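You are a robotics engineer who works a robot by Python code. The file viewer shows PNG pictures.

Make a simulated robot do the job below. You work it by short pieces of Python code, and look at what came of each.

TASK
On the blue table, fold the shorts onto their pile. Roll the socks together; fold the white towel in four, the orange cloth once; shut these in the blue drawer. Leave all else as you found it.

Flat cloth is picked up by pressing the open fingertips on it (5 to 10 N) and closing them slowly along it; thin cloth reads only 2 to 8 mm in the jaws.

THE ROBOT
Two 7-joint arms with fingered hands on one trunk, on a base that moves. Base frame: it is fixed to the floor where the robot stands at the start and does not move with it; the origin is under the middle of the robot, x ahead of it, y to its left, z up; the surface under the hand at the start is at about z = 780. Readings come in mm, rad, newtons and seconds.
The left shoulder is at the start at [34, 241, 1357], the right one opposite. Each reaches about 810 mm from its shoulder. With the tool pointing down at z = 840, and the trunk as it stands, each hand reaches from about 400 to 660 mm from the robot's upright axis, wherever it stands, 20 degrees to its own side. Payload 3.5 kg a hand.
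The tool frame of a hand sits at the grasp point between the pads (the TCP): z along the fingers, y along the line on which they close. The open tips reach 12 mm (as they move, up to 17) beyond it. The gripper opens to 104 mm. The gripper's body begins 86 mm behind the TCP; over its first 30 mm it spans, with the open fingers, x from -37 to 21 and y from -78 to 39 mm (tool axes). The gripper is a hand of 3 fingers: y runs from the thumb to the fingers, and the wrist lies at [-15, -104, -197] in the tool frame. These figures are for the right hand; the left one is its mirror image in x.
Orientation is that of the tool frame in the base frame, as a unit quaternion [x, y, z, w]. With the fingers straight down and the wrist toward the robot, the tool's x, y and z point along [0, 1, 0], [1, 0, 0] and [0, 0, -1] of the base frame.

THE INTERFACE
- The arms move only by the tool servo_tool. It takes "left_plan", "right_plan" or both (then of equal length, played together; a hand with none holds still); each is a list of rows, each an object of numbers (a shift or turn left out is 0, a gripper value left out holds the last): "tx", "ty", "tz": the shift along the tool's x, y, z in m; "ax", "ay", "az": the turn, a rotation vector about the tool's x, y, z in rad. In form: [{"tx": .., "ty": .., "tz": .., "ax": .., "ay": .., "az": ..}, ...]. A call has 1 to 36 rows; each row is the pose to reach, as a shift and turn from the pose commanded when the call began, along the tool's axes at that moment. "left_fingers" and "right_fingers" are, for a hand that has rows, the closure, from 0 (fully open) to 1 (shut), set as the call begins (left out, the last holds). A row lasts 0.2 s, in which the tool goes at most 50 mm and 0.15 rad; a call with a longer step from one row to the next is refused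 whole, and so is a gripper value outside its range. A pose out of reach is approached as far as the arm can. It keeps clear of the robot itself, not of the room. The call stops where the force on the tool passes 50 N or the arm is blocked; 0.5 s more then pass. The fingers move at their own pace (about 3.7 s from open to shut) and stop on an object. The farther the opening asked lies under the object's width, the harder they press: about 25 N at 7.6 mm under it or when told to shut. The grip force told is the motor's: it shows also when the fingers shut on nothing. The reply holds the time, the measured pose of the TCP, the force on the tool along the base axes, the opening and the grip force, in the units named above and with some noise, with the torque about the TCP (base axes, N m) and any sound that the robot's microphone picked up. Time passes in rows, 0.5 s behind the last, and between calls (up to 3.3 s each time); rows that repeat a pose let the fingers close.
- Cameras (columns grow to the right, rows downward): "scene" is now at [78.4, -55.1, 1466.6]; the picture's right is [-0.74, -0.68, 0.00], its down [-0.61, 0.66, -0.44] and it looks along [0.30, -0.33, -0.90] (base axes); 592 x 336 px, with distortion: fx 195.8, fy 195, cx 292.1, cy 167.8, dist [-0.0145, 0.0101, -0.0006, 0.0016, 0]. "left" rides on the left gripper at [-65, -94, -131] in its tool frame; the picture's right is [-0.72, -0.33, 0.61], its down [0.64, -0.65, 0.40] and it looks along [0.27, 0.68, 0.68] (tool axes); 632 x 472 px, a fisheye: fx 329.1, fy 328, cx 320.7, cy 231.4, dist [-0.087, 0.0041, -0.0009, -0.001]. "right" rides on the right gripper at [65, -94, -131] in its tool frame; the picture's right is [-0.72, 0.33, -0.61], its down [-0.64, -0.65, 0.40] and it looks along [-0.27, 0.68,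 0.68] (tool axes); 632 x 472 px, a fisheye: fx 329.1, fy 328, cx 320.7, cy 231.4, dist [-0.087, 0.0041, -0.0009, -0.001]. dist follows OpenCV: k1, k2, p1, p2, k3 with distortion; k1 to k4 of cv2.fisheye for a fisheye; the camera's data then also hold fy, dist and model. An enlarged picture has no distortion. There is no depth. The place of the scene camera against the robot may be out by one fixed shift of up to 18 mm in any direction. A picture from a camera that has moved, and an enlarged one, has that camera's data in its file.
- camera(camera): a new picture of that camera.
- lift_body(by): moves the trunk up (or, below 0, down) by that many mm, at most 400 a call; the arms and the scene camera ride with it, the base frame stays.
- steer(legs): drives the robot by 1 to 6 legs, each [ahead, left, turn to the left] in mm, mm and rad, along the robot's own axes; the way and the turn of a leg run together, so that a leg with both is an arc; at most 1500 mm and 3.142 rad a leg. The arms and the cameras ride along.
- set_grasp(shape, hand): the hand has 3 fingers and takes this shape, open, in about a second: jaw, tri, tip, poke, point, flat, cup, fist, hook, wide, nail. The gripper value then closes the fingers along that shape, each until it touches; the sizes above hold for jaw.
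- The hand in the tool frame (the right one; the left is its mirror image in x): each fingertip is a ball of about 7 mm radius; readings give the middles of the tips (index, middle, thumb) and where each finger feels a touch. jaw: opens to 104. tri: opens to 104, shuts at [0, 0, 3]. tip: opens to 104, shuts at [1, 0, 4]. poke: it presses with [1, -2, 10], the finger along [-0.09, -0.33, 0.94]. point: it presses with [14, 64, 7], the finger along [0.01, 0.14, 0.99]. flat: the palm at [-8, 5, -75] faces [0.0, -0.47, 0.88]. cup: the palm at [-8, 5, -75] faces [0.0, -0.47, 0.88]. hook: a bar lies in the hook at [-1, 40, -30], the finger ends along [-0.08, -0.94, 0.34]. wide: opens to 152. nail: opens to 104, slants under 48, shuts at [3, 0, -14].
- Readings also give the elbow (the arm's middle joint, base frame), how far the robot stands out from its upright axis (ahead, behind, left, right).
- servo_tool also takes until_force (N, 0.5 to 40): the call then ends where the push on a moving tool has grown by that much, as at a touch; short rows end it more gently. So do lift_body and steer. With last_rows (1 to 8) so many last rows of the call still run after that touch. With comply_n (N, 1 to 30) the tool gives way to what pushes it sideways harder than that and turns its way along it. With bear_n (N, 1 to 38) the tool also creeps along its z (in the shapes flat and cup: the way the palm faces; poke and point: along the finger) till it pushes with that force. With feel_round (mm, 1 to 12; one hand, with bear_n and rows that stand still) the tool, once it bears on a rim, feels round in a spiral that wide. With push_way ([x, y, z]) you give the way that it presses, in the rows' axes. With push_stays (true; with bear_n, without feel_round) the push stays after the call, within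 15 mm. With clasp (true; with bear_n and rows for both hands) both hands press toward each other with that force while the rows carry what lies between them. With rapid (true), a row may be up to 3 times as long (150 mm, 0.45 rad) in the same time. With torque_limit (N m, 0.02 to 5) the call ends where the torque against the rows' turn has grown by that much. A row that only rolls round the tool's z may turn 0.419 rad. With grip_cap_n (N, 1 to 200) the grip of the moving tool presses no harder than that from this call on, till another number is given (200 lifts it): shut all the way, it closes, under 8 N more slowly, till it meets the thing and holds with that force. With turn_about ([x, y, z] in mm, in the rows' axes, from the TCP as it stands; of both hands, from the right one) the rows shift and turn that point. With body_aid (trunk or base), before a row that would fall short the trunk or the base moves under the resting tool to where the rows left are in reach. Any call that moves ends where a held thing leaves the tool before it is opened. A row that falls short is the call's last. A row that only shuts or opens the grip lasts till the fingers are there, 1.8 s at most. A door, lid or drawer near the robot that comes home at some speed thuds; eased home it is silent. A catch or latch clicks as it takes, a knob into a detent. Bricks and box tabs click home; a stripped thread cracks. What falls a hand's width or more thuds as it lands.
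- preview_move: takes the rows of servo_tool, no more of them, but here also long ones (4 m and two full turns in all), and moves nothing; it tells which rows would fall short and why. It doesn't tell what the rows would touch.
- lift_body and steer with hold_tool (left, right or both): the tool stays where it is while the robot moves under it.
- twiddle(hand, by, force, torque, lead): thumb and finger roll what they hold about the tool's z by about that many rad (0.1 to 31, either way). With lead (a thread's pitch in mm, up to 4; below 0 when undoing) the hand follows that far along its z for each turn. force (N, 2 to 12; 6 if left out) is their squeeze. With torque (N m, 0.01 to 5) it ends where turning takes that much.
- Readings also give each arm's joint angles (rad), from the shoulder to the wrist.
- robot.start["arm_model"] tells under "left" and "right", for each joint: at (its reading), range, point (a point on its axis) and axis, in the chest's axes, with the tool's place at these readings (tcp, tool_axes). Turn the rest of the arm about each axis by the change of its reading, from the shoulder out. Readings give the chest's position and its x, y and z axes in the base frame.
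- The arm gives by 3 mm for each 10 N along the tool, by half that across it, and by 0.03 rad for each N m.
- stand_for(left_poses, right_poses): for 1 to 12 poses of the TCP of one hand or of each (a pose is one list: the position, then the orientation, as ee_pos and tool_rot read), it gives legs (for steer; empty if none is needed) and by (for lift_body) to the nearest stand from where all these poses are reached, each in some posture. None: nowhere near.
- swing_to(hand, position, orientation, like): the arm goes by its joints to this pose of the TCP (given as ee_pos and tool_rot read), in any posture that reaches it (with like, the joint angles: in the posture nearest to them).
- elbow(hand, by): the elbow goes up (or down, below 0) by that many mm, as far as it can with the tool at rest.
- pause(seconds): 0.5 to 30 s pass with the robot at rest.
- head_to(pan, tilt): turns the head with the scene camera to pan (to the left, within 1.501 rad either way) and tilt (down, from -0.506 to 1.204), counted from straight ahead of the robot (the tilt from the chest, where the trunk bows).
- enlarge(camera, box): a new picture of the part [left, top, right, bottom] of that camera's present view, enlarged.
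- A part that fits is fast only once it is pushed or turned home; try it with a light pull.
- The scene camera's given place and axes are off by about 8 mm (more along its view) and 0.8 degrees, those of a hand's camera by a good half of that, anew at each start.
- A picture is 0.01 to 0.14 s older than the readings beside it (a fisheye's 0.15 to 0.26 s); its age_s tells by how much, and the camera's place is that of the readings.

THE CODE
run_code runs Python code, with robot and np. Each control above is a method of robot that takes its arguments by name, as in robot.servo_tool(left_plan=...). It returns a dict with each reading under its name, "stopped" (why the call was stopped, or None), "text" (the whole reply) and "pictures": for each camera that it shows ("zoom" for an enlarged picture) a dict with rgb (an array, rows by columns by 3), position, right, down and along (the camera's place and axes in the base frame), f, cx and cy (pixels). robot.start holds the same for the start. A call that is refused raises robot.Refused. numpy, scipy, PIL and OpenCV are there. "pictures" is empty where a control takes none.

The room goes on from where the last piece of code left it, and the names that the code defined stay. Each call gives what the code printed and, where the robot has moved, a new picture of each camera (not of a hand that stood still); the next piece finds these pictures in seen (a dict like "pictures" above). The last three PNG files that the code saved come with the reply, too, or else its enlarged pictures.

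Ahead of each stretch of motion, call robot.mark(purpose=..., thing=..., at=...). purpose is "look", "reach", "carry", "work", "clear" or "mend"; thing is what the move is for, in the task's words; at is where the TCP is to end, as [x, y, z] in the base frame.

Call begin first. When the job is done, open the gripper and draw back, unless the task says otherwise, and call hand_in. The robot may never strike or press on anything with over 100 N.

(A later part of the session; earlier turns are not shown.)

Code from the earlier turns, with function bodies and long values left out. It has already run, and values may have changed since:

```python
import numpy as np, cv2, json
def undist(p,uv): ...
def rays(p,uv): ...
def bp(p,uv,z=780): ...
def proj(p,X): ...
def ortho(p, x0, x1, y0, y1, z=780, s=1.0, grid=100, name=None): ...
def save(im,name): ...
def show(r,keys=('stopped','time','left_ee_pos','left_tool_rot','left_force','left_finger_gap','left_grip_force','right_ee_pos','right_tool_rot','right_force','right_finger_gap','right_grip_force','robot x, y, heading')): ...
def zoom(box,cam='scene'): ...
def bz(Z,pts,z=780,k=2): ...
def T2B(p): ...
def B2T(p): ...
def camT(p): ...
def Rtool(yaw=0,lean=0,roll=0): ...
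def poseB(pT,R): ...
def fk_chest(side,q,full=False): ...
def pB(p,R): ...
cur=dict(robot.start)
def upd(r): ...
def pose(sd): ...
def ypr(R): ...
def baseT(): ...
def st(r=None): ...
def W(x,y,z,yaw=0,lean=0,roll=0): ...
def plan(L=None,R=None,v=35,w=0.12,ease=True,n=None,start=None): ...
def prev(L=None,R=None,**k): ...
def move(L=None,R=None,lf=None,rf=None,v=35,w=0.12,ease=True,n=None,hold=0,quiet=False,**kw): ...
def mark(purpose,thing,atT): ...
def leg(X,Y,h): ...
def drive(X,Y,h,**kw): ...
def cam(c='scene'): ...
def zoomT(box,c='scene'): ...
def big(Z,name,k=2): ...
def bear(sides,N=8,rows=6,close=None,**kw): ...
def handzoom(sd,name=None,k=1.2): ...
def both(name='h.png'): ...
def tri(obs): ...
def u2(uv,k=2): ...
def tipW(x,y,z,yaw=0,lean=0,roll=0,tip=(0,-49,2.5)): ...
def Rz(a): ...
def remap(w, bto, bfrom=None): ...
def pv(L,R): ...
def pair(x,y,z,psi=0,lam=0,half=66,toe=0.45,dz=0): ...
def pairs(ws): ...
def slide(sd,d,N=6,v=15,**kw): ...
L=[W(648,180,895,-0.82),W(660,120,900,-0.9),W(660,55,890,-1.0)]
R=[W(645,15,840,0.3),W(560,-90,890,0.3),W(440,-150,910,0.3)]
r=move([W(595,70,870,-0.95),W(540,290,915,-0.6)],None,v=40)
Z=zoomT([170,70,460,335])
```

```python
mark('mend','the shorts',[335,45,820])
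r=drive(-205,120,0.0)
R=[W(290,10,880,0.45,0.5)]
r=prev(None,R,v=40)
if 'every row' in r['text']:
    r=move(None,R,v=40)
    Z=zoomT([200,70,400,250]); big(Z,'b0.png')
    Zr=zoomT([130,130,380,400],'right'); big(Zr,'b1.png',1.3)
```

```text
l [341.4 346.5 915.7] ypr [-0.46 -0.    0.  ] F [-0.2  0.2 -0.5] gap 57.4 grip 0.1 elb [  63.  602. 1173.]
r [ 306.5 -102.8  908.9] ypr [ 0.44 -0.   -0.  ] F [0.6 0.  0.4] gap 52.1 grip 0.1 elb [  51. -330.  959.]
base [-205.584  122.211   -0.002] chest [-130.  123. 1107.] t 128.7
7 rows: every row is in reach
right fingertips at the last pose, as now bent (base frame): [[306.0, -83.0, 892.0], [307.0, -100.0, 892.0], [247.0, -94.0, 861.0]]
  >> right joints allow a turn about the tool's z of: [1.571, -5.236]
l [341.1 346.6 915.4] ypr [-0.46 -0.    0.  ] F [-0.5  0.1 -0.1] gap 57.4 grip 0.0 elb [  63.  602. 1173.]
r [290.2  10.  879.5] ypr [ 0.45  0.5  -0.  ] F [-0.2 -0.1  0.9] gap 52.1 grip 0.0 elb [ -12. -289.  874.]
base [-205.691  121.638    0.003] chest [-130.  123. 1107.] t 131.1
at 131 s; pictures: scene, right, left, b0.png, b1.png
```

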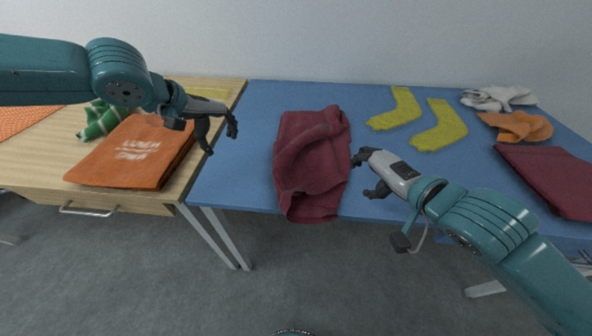

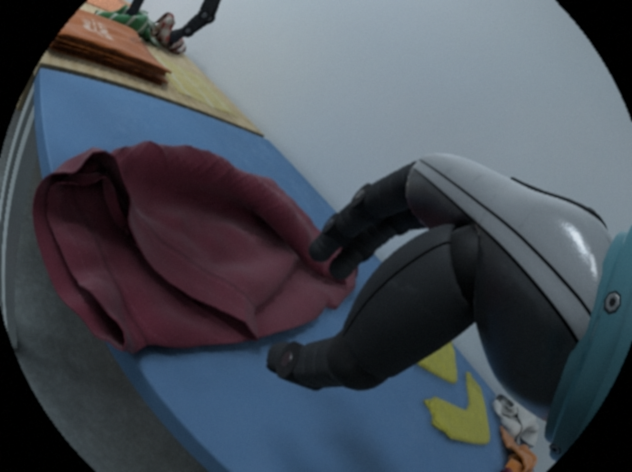

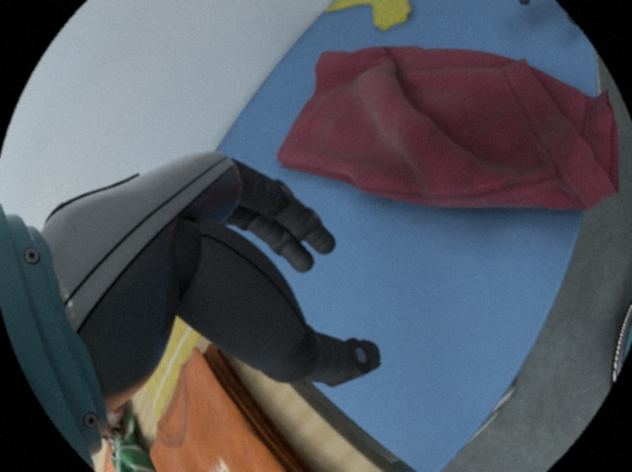

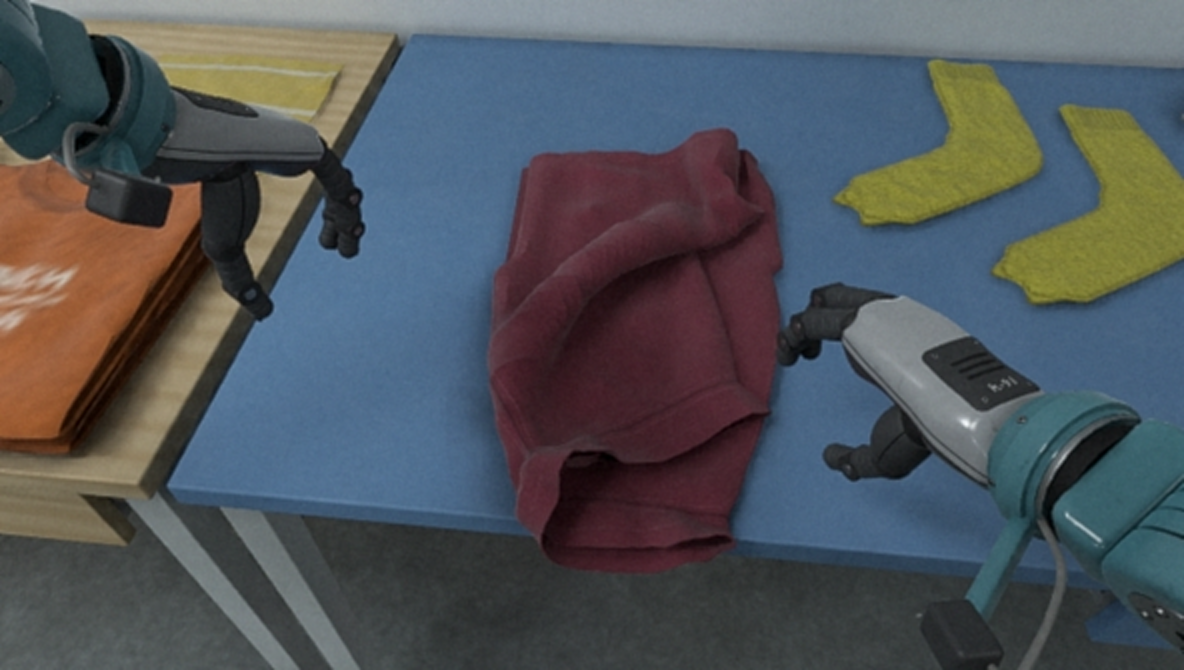

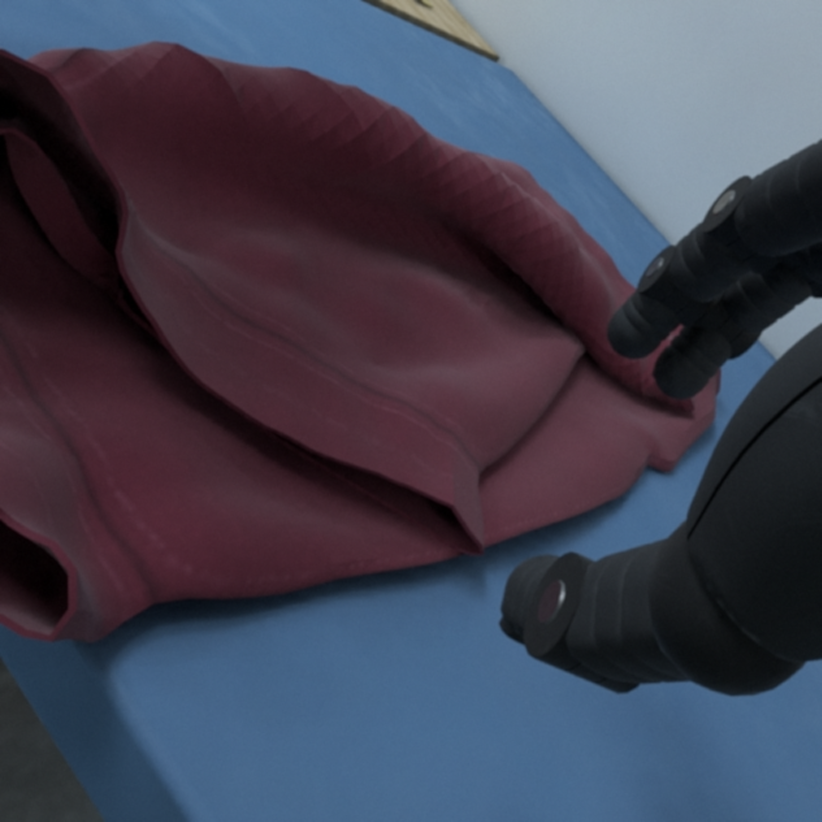

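```python
PR=camT(seen['right']); PL=camT(seen['left'])
print('top corner',tri([(Z,u2([769,413])),(Zr,u2([483,550],1.3))]),tri([(PL,[525,60]),(Zr,u2([483,550],1.3))]))
print('top band seam end',tri([(Z,u2([738,382])),(Zr,u2([480,472],1.3))]))
print('bottom corner',tri([(Z,u2([735,540])),(PR,[131,352])]),tri([(PL,[607,91]),(PR,[131,352])]))
print('table edge (right cam)',bp(PR,[[160,398],[215,462],[50,175]],780).round(),'(left cam)',bp(PL,[[575,250],[540,345]],780).round())
print('waist left',tri([(Z,u2([545,555])),(PL,[617,192])]))
```

```text
top corner (array([348.8,  10.6, 791.8]), [3.0, 3.0]) (array([341.3,  12.7, 794.2]), [0.5, 0.5])
top band seam end (array([376.9,  33.2, 791.6]), [4.0, 4.0])
bottom corner (array([230.3,  43.6, 802.9]), [3.5, 3.5]) (array([224.5,  44.5, 802.3]), [1.9, 1.9])
table edge (right cam) [[238.  17. 780.]
 [236. -33. 780.]
 [236. 210. 780.]] (left cam) [[239. 227. 780.]
 [236. 310. 780.]]
waist left (array([210.2, 167.6, 799.6]), [3.2, 3.2])
at 131 s; pictures: none, as the robot has not moved
```

```python
R=[W(372,62,850,0.42,0.1),W(383,68,815,0.42,0.0)]
r=move(None,R,v=30,rf=0.62)
r=bear(['right'],5,rows=9)
r=bear(['right'],5,rows=9,close=1.0)
r=move(None,[W(372,70,835,0.38,0.05)],v=20)
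Z=zoomT([200,70,400,250]); big(Z,'b0.png')
```

```text
>> right joints allow a turn about the tool's z of: [1.571, -1.571]
l [341.1 346.5 915.5] ypr [-0.46 -0.    0.  ] F [-0.2  0.2  0.1] gap 57.4 grip 0.1 elb [  63.  602. 1173.]
r [383.3  68.7 814.7] ypr [ 0.42 -0.    0.  ] F [ 0.5 -0.2  0.4] gap 36.5 grip 0.1 elb [ 114. -175.  908.]
base [-205.691  121.638    0.003] chest [-130.  123. 1107.] t 132.9
  >> left_mean force: [-0.25, 0.26, -0.07]
  >> right_mean force: [0.38, -0.09, 0.8]
  >> right joints allow a turn about the tool's z of: [1.745, -1.571]
l [341.1 346.5 915.5] ypr [-0.46 -0.    0.  ] F [-0.2  0.2 -0.2] gap 57.4 grip 0.1 elb [  63.  602. 1173.]
r [383.   68.3 801.3] ypr [0.42 0.   0.  ] F [0.5 0.3 1.2] gap 36.5 grip 0.1 elb [ 109. -176.  903.]
base [-205.691  121.638    0.003] chest [-130.  123. 1107.] t 135.0
  >> left_mean force: [-0.22, 0.25, -0.07]
  >> right_mean force: [-0.95, -0.04, 4.8]
  >> right joints allow a turn about the tool's z of: [1.745, -1.571]
l [340.8 346.6 915.7] ypr [-0.46 -0.    0.  ] F [-0.4  0.2 -0.1] gap 57.4 grip 0.0 elb [  63.  602. 1173.]
r [382.6  68.5 796.9] ypr [0.42 0.   0.  ] F [-1.2 -0.5  4.8] gap 0.0 grip 24.8 elb [ 107. -176.  901.]
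base [-205.691  121.638    0.003] chest [-130.  123. 1108.] t 138.8
  >> right joints allow a turn about the tool's z of: [1.396, -1.92]
l [341.2 346.6 915.5] ypr [-0.46 -0.    0.  ] F [-0.3  0.1  0. ] gap 57.4 grip 0.0 elb [  63.  602. 1173.]
r [372.1  69.6 832.1] ypr [0.38 0.04 0.  ] F [0.  0.  0.2] gap 0.0 grip 24.9 elb [ 109. -177.  903.]
base [-205.691  121.638    0.003] chest [-130.  123. 1107.] t 140.0
at 140 s; pictures: scene, right, b0.png
```

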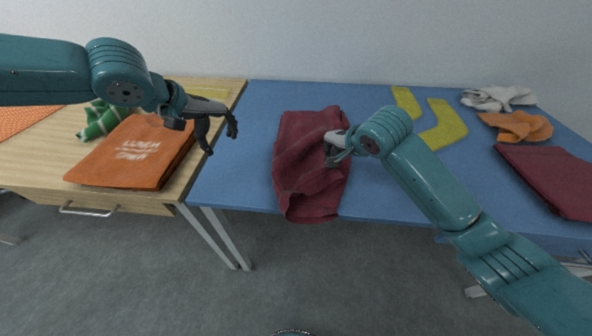

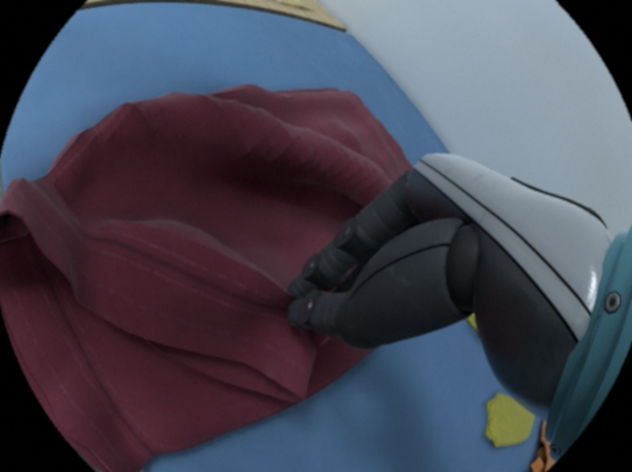

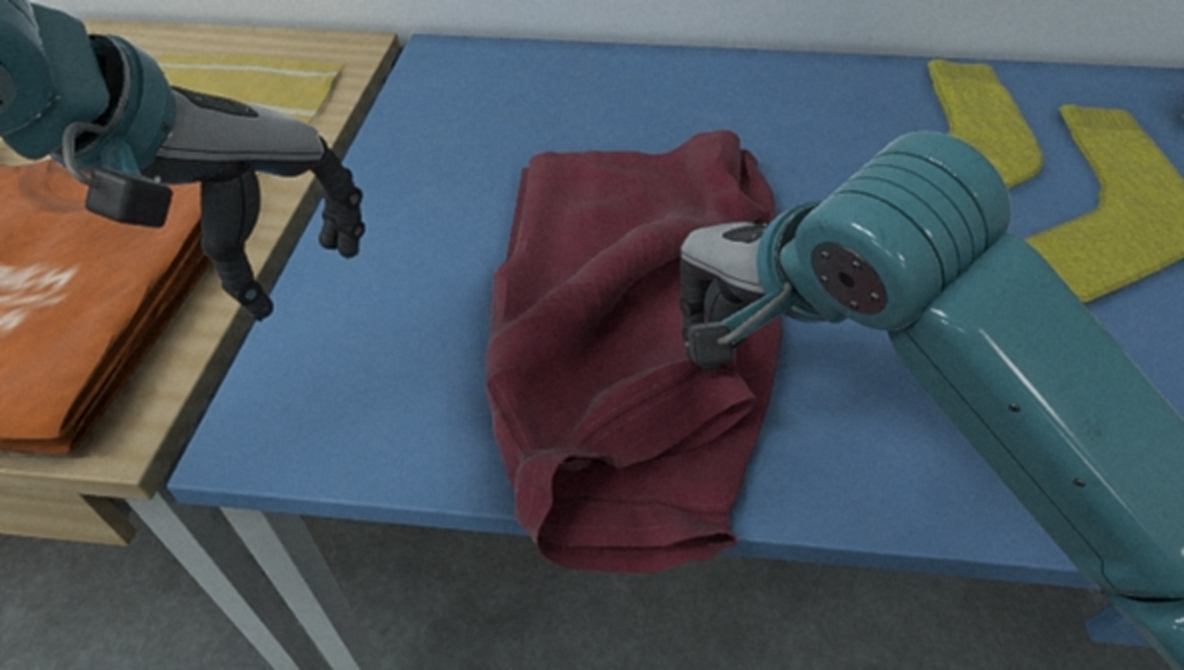

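```python
mark('mend','the shorts',[265,78,812])
R=[W(320,72,842,0.25,0.05),W(268,76,835,0.1,0.05),W(262,78,815,0.1,0.05)]
r=prev(None,R,v=20)
if 'every row' in r['text']:
    r=move(None,R,v=20)
    Z=zoomT([200,70,400,250]); big(Z,'b0.png')
```

```text
9 rows: every row is in reach
right fingertips at the last pose, as now bent (base frame): [[277.0, -13.0, 812.0], [269.0, -31.0, 813.0], [266.0, -16.0, 812.0]]
  >> right joints allow a turn about the tool's z of: [0.349, -4.189]
l [341.1 346.5 915.5] ypr [-0.46 -0.    0.  ] F [-0.2  0.2  0. ] gap 57.4 grip 0.1 elb [  63.  602. 1173.]
r [261.8  77.7 815. ] ypr [ 0.11  0.05 -0.  ] F [ 1.1 -0.1  1. ] gap 0.0 grip 24.8 elb [  62. -169.  859.]
base [-205.691  121.638    0.003] chest [-130.  123. 1107.] t 142.3
at 142 s; pictures: scene, right, b0.png
```

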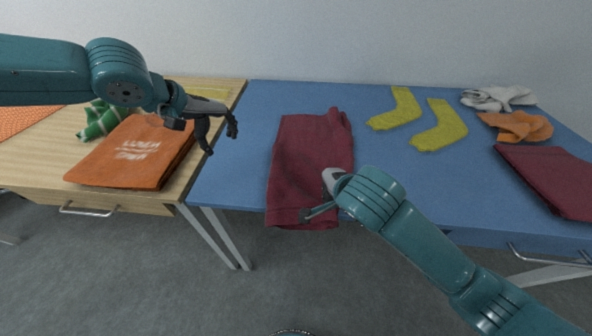

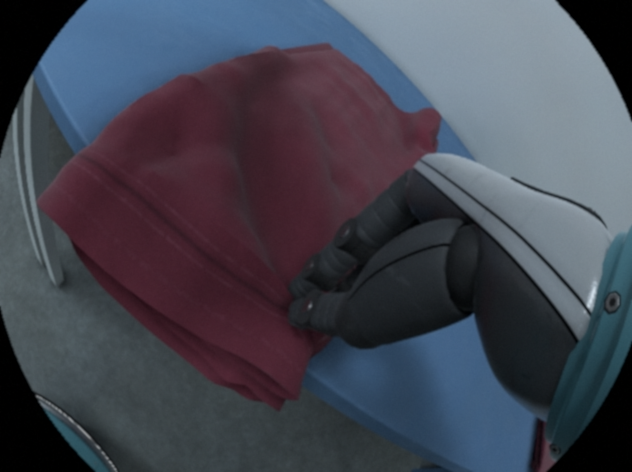

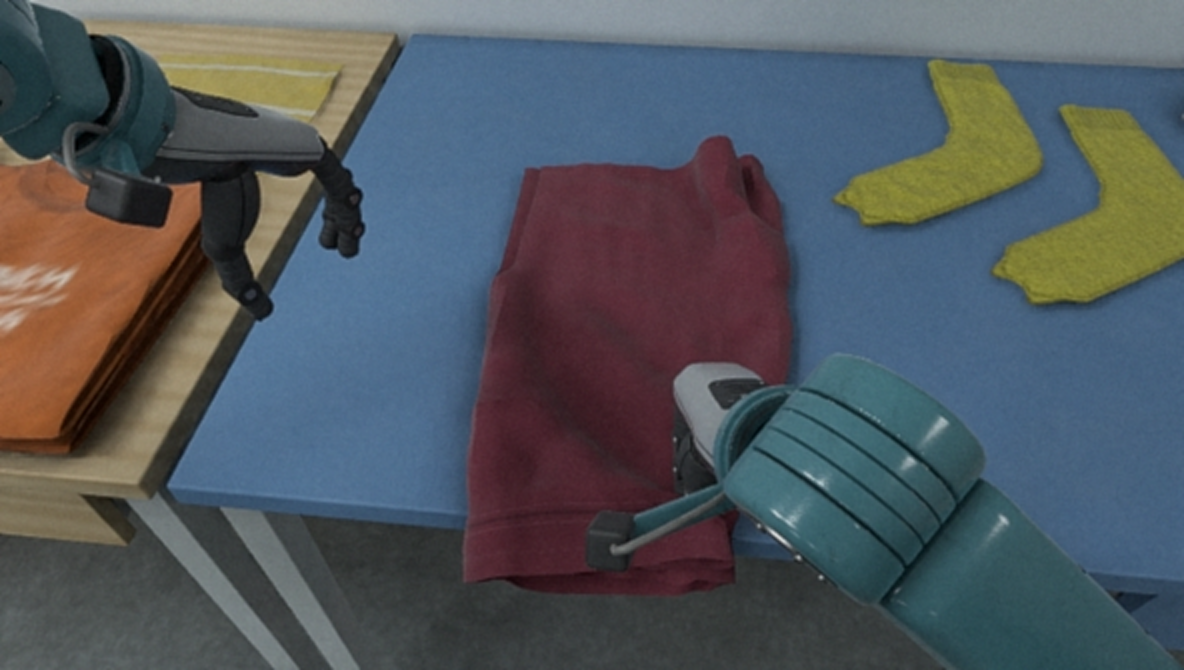

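```python
mark('clear','the shorts',[200,20,880])
r=move(None,[W(262,78,818,0.1,0.05)],rf=0.55,n=5)
R=[W(258,70,855,0.15,0.1),W(245,0,880,0.35,0.35)]
r=prev(None,R,v=30)
r=move(None,R,v=30,rf=0.2)
Z=zoomT([200,70,400,250]); big(Z,'b0.png')
Za=zoomT([290,95,370,150]); big(Za,'b1.png')
ortho(Z,130,800,-100,450,s=1.4,z=790,name='o1.png',grid=50);
```

```text
>> right joints allow a turn about the tool's z of: [0.349, -4.189]
l [341.1 346.6 915.5] ypr [-0.46 -0.    0.  ] F [-0.3  0.1 -0.2] gap 57.4 grip 0.1 elb [  63.  602. 1173.]
r [262.   77.9 818. ] ypr [ 0.1   0.06 -0.  ] F [0.3 0.1 0.8] gap 47.5 grip 0.2 elb [  62. -168.  859.]
base [-205.691  121.638    0.003] chest [-130.  123. 1107.] t 144.3
6 rows: right hand would fall short: row 5, 6 (row 5: joint 4 at its end (1 is at the shoulder); short by 5.0 mm and 0.017 rad; the last pose is in reach with the trunk moved by 50.0 mm; with body_aid the robot looks for a place from which the rows are in reach)
right fingertips at the last pose, as now bent (base frame): [[260.0, -79.0, 887.0], [259.0, -96.0, 887.0], [201.0, -85.0, 867.0]]
  >> right hand out of reach, approached as far as the arm can: row 5 (row 5: joint 4 at its end (1 is at the shoulder); short by 5.0 mm and 0.017 rad)
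  >> right joints allow a turn about the tool's z of: [0.524, -4.538]
l [341.2 347.  915.2] ypr [-0.46  0.    0.  ] F [-0.   0.1  0.3] gap 57.4 grip 0.1 elb [  63.  602. 1173.]
r [248.5  17.2 878.9] ypr [0.3  0.29 0.01] F [-0.2  0.3  1. ] gap 81.3 grip 0.1 elb [  29. -261.  876.]
base [-205.691  121.638    0.003] chest [-130.  123. 1108.] t 145.8
at 146 s; pictures: scene, right, b0.png, b1.png, o1.png
```

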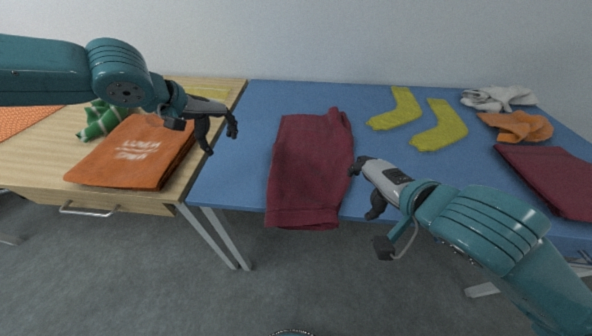

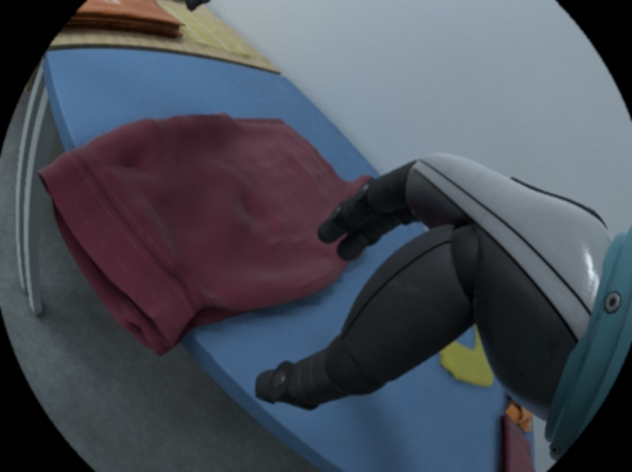

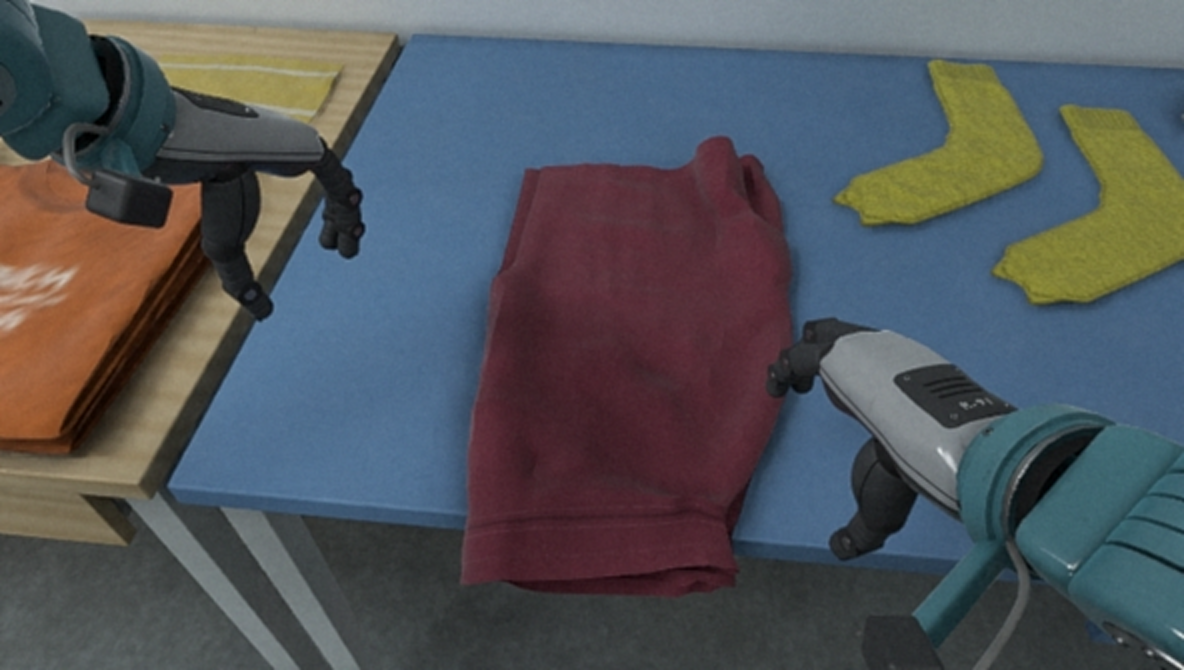

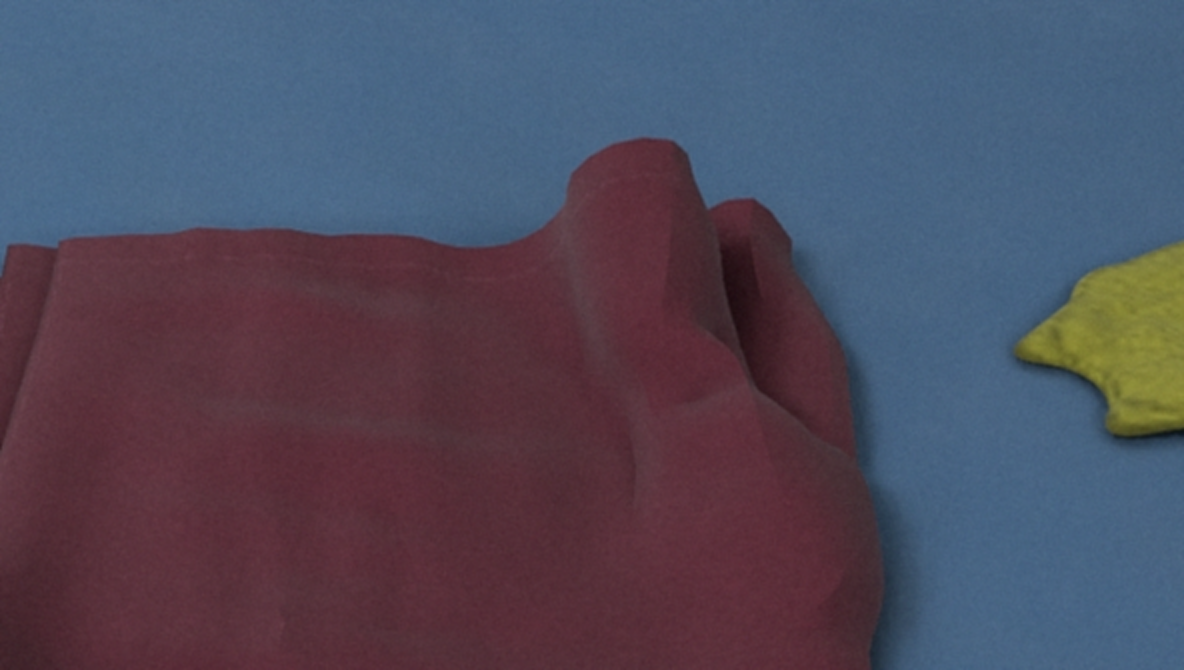

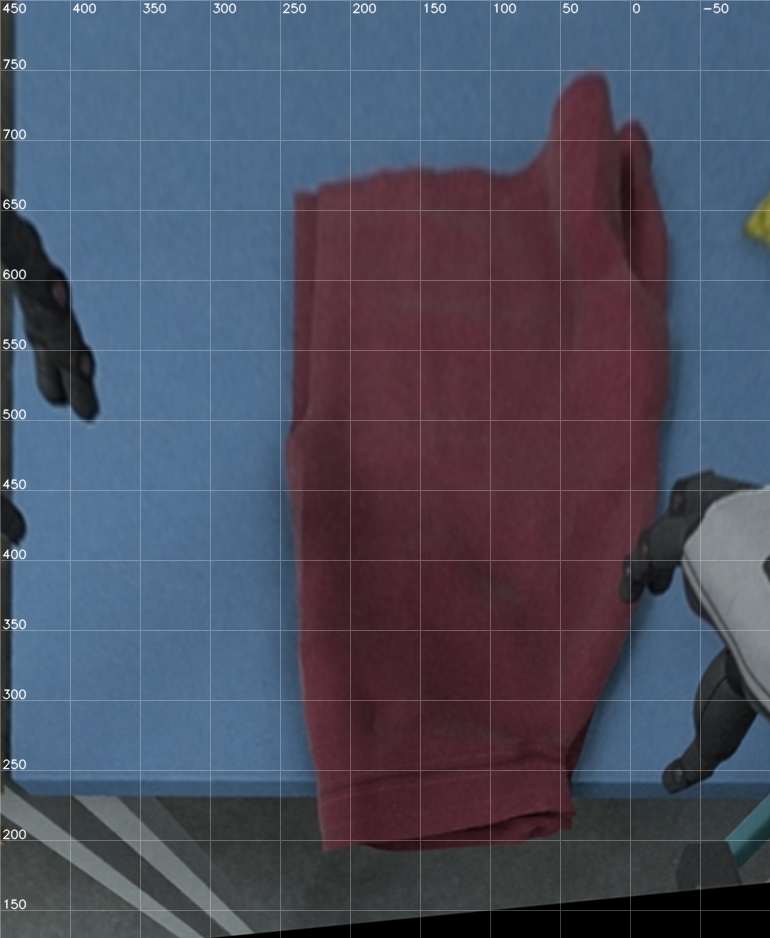

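```python
mark('reach','the shorts',[222,68,797])
r=drive(-290,130,0.0)
L=[W(215,290,890,-0.25,0.5,-0.15),W(165,205,805,0,1.1,-0.35)]
R=[W(160,35,850,0.15,0.7,0.2),W(168,60,805,0,1.1,0.35)]
r=prev(L,R,v=35)
if 'every row' in r['text']:
    r=move(L,R,v=35,lf=0.35,rf=0.35)
    both()
```

```text
l [255.8 354.1 915.8] ypr [-0.46 -0.    0.  ] F [-0.   0.1 -0.4] gap 57.4 grip 0.0 elb [ -22.  610. 1173.]
r [162.7  24.7 879. ] ypr [0.3  0.29 0.01] F [-0.1  0.4  1.3] gap 81.3 grip 0.1 elb [ -56. -253.  876.]
base [-296.628  131.78     0.003] chest [-216.  131. 1108.] t 147.2
12 rows: right hand would fall short: row 2, 3, 4, 5, 6 (row 2: joint 4 at its end (1 is at the shoulder); short by 5.0 mm and 0.087 rad; another posture of the arm reaches the last pose; with body_aid the robot looks for a place from which the rows are in reach)
left fingertips at the last pose, as now bent (base frame): [[241.0, 121.0, 836.0], [251.0, 135.0, 834.0], [213.0, 138.0, 771.0]]
right fingertips at the last pose, as now bent (base frame): [[203.0, -4.0, 848.0], [202.0, -21.0, 845.0], [159.0, 6.0, 759.0]]
at 147 s; pictures: scene, right, left
```

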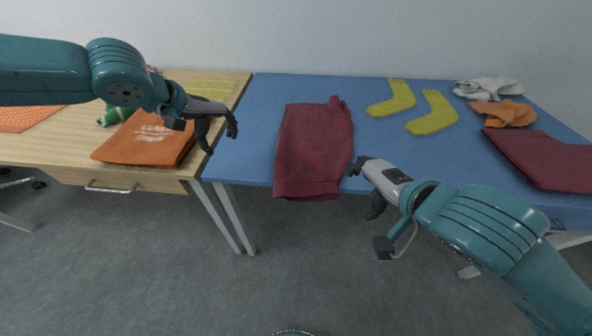

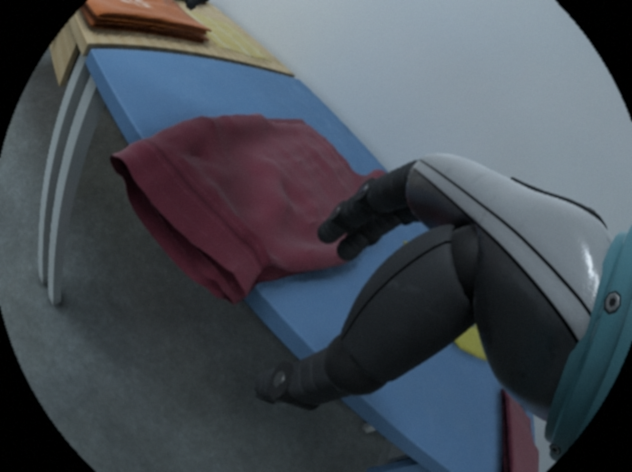

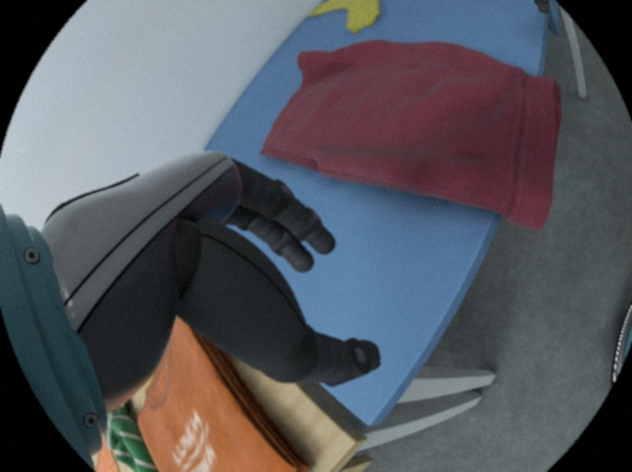

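```python
L=[W(200,285,875,-0.25,0.5,-0.15),W(168,205,803,0,1.1,-0.35)]
R=[W(172,28,825,0.18,0.55,0.15),W(172,62,803,0,1.1,0.35)]
def go(L=None,R=None,**k):
    pk={a:k[a] for a in('v','w','ease','n') if a in k}
    pl=plan(L,R,**pk); r=robot.preview_move(**pl)
    if 'every row' not in r['text']:
        print('NOT MOVED:',' | '.join(l for l in r['text'].split('\n') if 'fingertips' not in l)); return None
    return move(L,R,**k)
r=go(L,R,v=35,lf=0.35,rf=0.35)
if r:
    Zl=zoomT([250,100,560,420],'left'); Zr=zoomT([80,100,390,420],'right')
    save(np.hstack([Zl['rgb'],Zr['rgb']]),'b1.png')
    Z=zoomT([220,130,390,260]); big(Z,'b0.png')
```

```text
>> left joints allow a turn about the tool's z of: [4.887, -2.618]
  >> right joints allow a turn about the tool's z of: [0.698, -4.887]
l [167.8 204.4 803. ] ypr [ 0.01  1.1  -0.36] F [ 2.7  2.4 -2.3] gap 67.3 grip 0.1 elb [-12. 531. 923.]
r [171.3  62.2 802.9] ypr [0.   1.1  0.35] F [-0.8  0.   2.2] gap 67.3 grip 0.0 elb [-257. -190.  818.]
base [-296.979  131.863    0.003] chest [-216.  131. 1108.] t 150.0
at 150 s; pictures: scene, right, left, b1.png, b0.png
```

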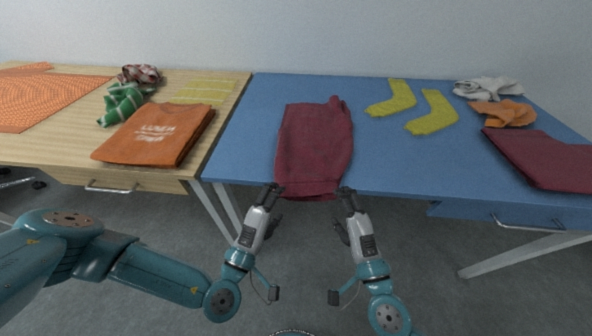

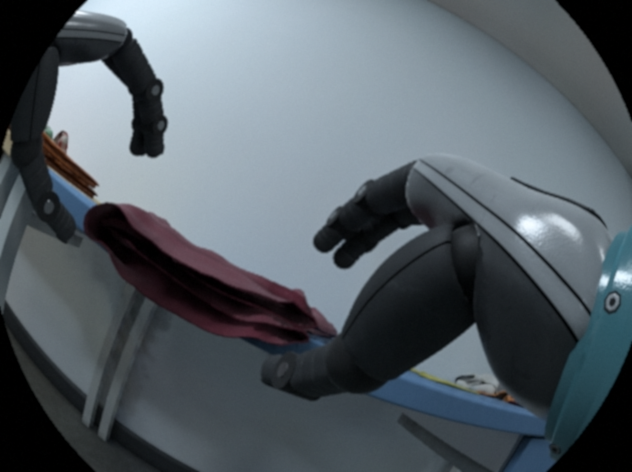

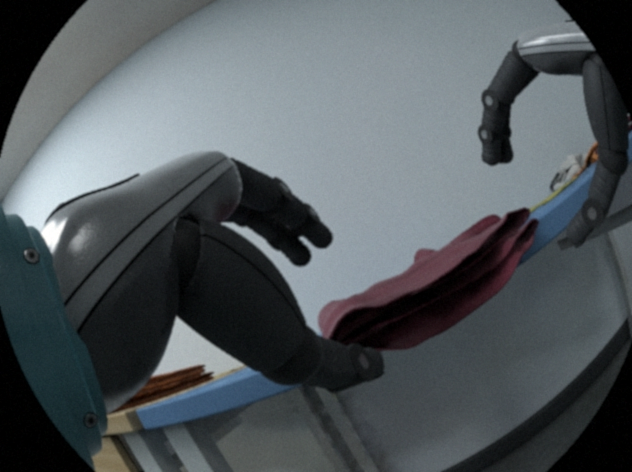

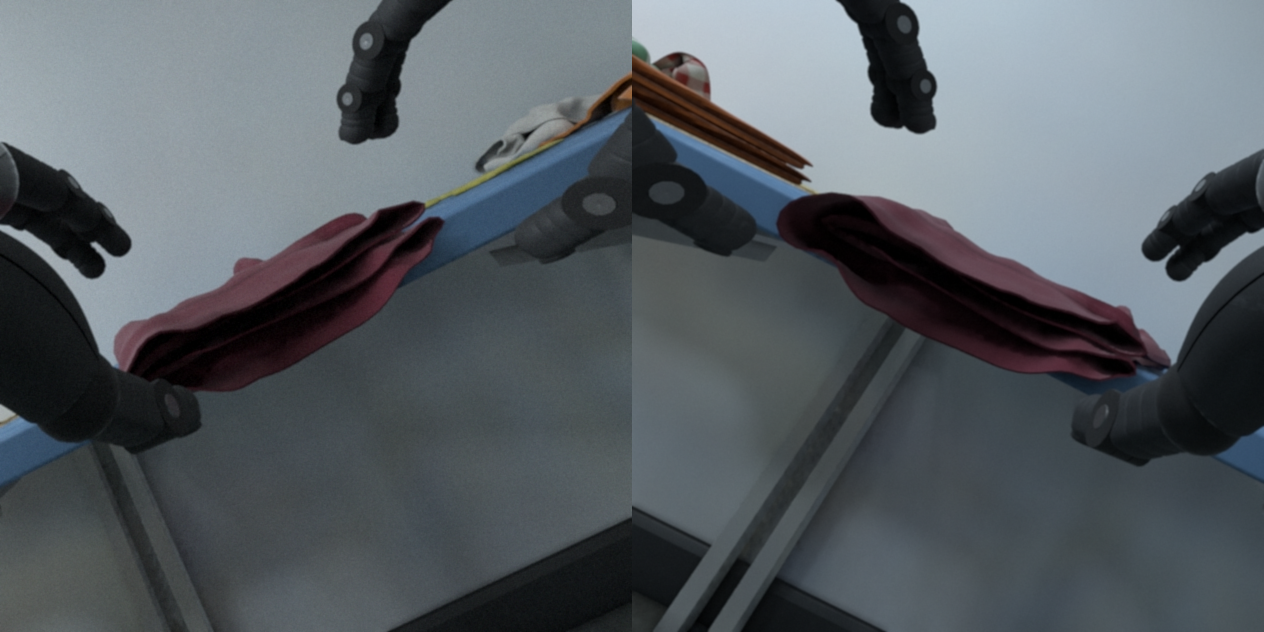

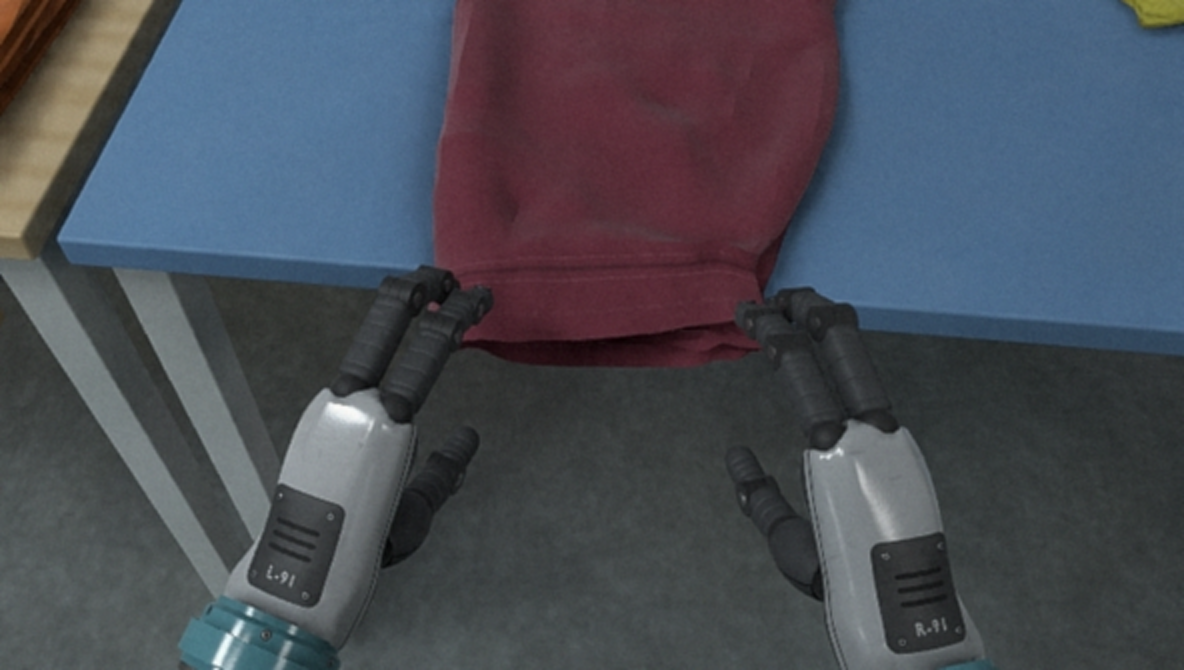

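```python
print('top corner',tri([(Zl,[426,205]),(Zr,[1133-632,315])]))
print('bottom corner',tri([(Zl,[445,220]),(Zr,[1137-632,372])]))
print('low bulge',tri([(Zl,[235,388]),(Zr,[865-632,300])]))
print('left fold',tri([(Zl,[130,368]),(Zr,[822-632,213])]))
def bpx(p,uv,X):
    d=rays(p,uv); t=(X-p['position'][0])/d[:,0]; return p['position']+d*t[:,None]
print('lower edge at X=198',bpx(Zr,[[840-632,270],[900-632,325],[970-632,360],[1050-632,373]],198).round())
print('table top edge z if X=238',bpx(Zr,[[700-632,150],[1200-632,386]],238).round(),bpx(Zl,[[500,178],[50,405]],238).round())
```

```text
top corner (array([178.1,  65.5, 793. ]), [7.0, 7.0])
bottom corner (array([200.7,  49. , 777.2]), [1.2, 1.2])
low bulge (array([198.5, 176.3, 752. ]), [0.3, 0.3])
left fold (array([198.5, 216.8, 779.2]), [1.7, 1.7])
lower edge at X=198 [[198. 193. 759.]
 [198. 156. 750.]
 [198. 121. 750.]
 [198.  86. 761.]]
table top edge z if X=238 [[238. 321. 776.]
 [238.   7. 786.]] [[238. -16. 781.]
 [238. 275. 782.]]
at 150 s; pictures: none, as the robot has not moved
```

```python
L=[W(178,202,784,0,1.35,-0.35),W(223,197,782,0,1.35,-0.35)]
R=[W(180,66,786,0,1.35,0.35),W(224,72,784,0,1.35,0.35)]
r=go(L,R,v=14,w=0.06,lf=0.18,rf=0.18)
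if r:
    Zl=zoomT([250,100,560,420],'left'); Zr=zoomT([80,100,390,420],'right')
    save(np.hstack([Zl['rgb'],Zr['rgb']]),'b1.png')
```

```text
>> left joints allow a turn about the tool's z of: [4.712, -2.618]
  >> right joints allow a turn about the tool's z of: [1.047, -4.712]
l [223.4 196.9 782. ] ypr [-0.01  1.35 -0.34] F [ 3.1  2.3 -2.8] gap 85.5 grip 0.1 elb [ -0. 489. 904.]
r [224.4  71.2 784.5] ypr [-0.    1.35  0.35] F [-1.2  0.1  2.7] gap 84.4 grip 0.2 elb [-164. -193.  814.]
base [-296.979  131.863    0.003] chest [-216.  131. 1108.] t 152.5
at 153 s; pictures: scene, right, left, b1.png
```

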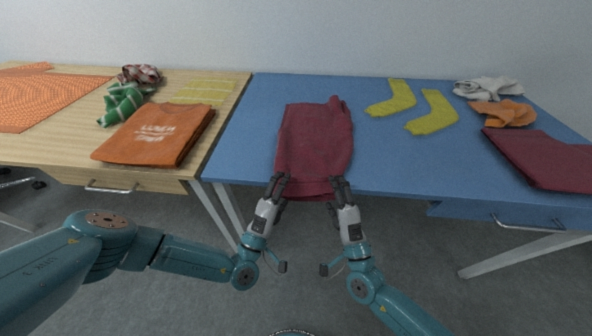

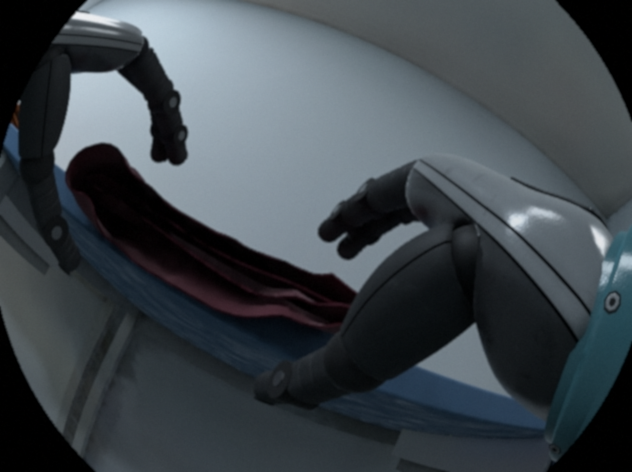

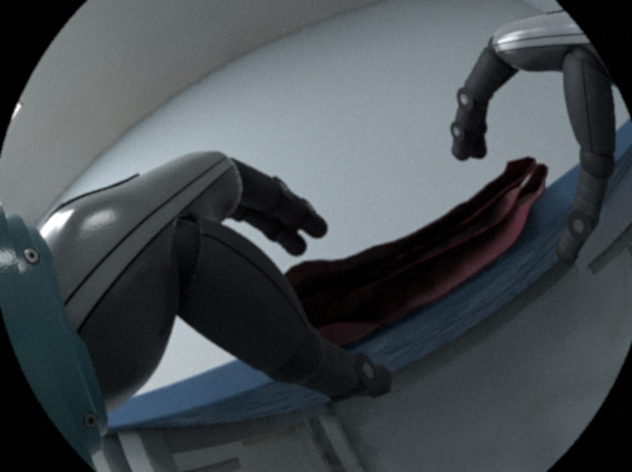

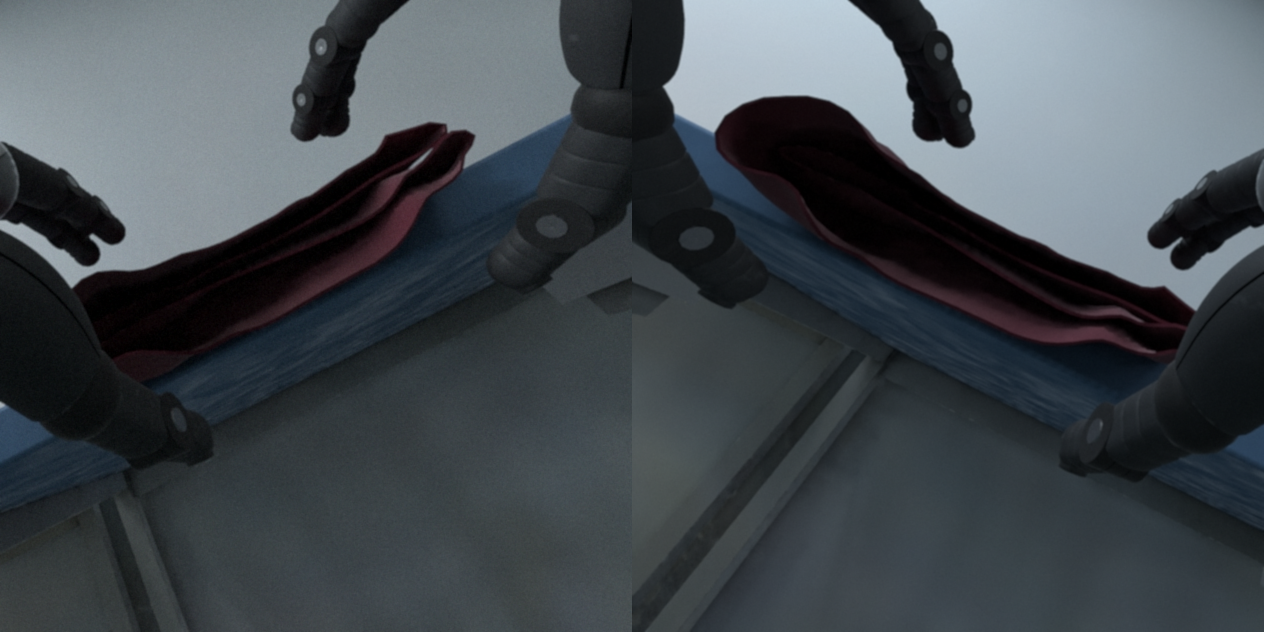

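```python
L=[W(223,197,796,0,1.35,-0.35)]; R=[W(224,72,796,0,1.35,0.35)]
r=move(L,R,lf=1,rf=1,n=12,hold=4)
print(cur['left_fingertips'],cur['right_fingertips'])
mark('work','the shorts',[240,72,870])
L=[W(222,197,830,0,1.25,-0.35),W(232,197,880,0,1.05,-0.35)]; R=[W(223,72,830,0,1.25,0.35),W(233,72,880,0,1.05,0.35)]
r=go(L,R,v=20)
Zl=zoomT([250,100,560,420],'left'); Zr=zoomT([80,100,390,420],'right')
save(np.hstack([Zl['rgb'],Zr['rgb']]),'b1.png')
```

```text
>> left_mean force: [3.69, 1.13, -3.59]
  >> right_mean force: [-0.58, 0.7, 2.74]
  >> left joints allow a turn about the tool's z of: [4.712, -2.618]
  >> right joints allow a turn about the tool's z of: [1.047, -4.712]
l [222.7 197.3 796.4] ypr [-0.01  1.35 -0.33] F [ 3.2  2.3 -3.4] gap 0.0 grip 24.7 elb [  1. 496. 910.]
r [223.9  71.9 795.8] ypr [0.01 1.35 0.34] F [-0.9  0.5  2.6] gap 0.0 grip 25.0 elb [-169. -195.  814.]
base [-296.979  131.863    0.003] chest [-216.  131. 1108.] t 159.3
[[-5.9, 4.0, 3.6], [7.6, 2.1, 4.3], [-1.0, -12.6, 3.4]] [[6.0, 4.9, 4.8], [-12.8, 1.5, 5.2], [0.0, -10.2, 4.0]]
  >> left joints allow a turn about the tool's z of: [2.269, -2.269]
  >> right joints allow a turn about the tool's z of: [0.524, -2.443]
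l [231.6 197.  879.2] ypr [ 0.01  1.06 -0.36] F [ 2.7  1.5 -3.3] gap 0.0 grip 25.2 elb [ 18. 541. 972.]
r [234.1  72.3 879.7] ypr [-0.01  1.05  0.36] F [-0.3  0.5  1.7] gap 0.0 grip 25.1 elb [-179. -188.  811.]
base [-296.979  131.863    0.003] chest [-215.  131. 1107.] t 161.4
at 162 s; pictures: scene, right, left, b1.png
```

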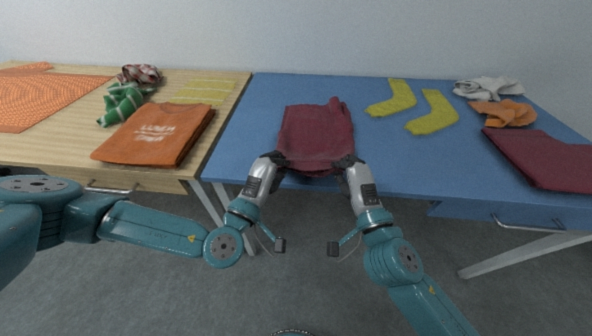

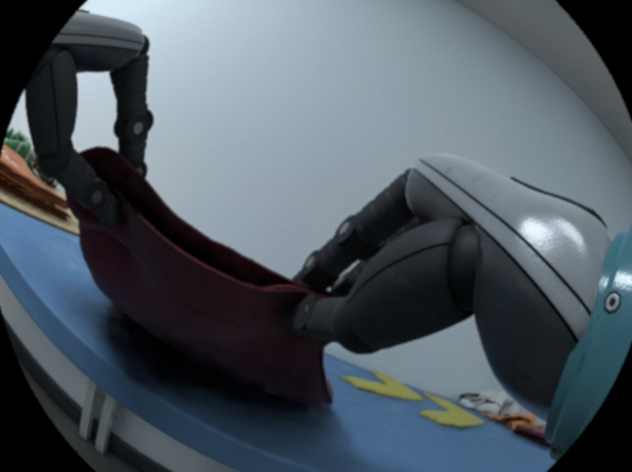

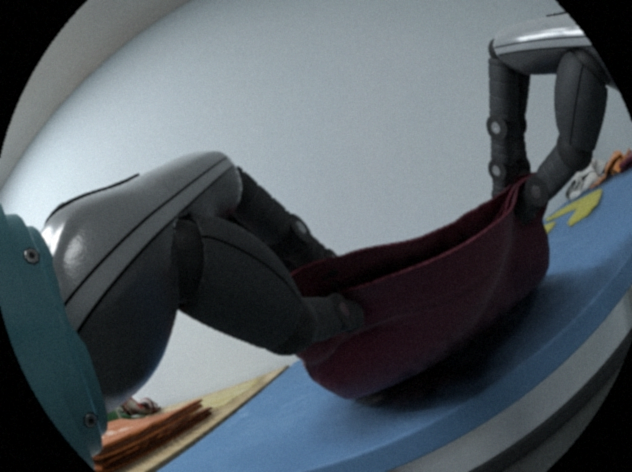

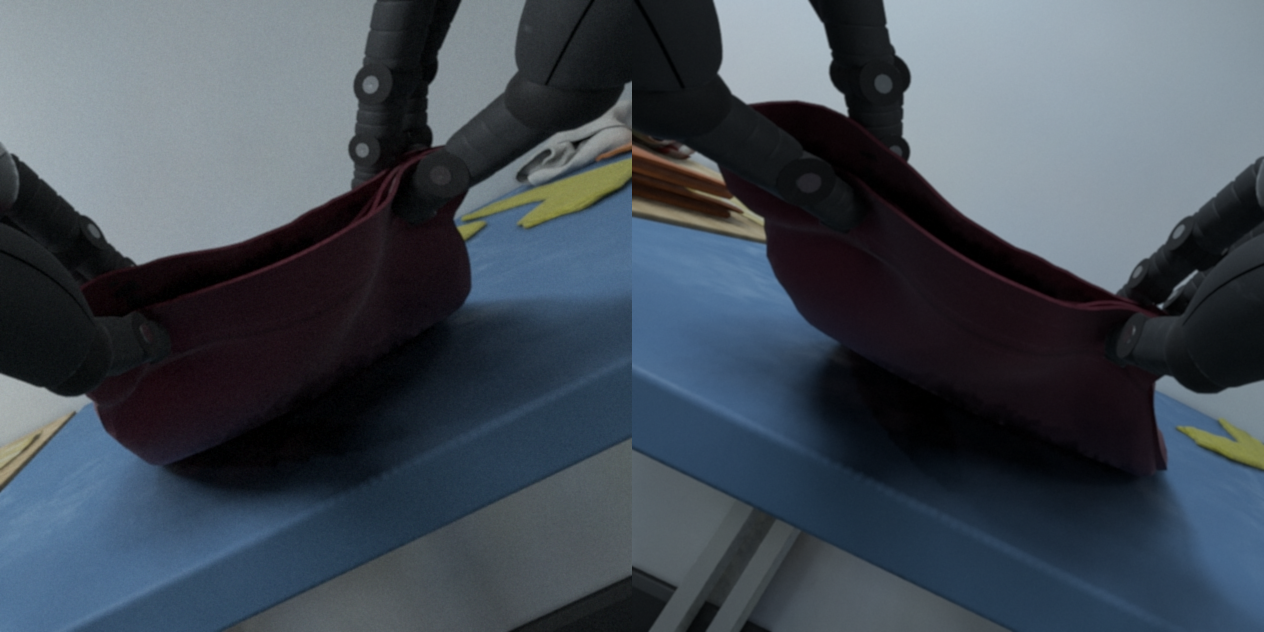

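```python
def hp(x,z,lean,yl=197,yr=72,roll=0.35,dx=0): return (W(x-dx,yl,z,0,lean,-roll),W(x+dx,yr,z,0,lean,roll))
L,R=pairs([hp(250,945,0.85),hp(305,985,0.7),hp(390,1000,0.45)])
r=go(L,R,v=22)
if r:
    r=drive(-30,130,0,hold_tool='both')
    Z=zoomT([170,60,450,300]); big(Z,'b0.png')
```

```text
>> left joints allow a turn about the tool's z of: [0.698, -2.094]
  >> right joints allow a turn about the tool's z of: [2.094, -1.92]
l [ 390.   196.7 1001. ] ypr [ 0.    0.45 -0.35] F [ 1.6  1.5 -2. ] gap 0.0 grip 25.2 elb [  69.  517. 1119.]
r [390.4  72.3 999.9] ypr [0.   0.44 0.35] F [-0.8  0.5  0.9] gap 0.0 grip 24.5 elb [  57. -160.  946.]
base [-296.979  131.863    0.003] chest [-216.  131. 1108.] t 164.7
  >> cut short: leg 1
l [392.5 195.9 999.7] ypr [-0.    0.45 -0.35] F [ 1.6  1.1 -2. ] gap 0.0 grip 25.0 elb [ 212.  558. 1118.]
r [391.7  71.5 998.4] ypr [0.   0.44 0.35] F [-0.1 -0.1  1.1] gap 0.0 grip 25.3 elb [ 186. -184.  900.]
base [-122.366  131.391   -0.008] chest [ -45.  128. 1108.] t 168.8
at 169 s; pictures: scene, right, left, b0.png
```

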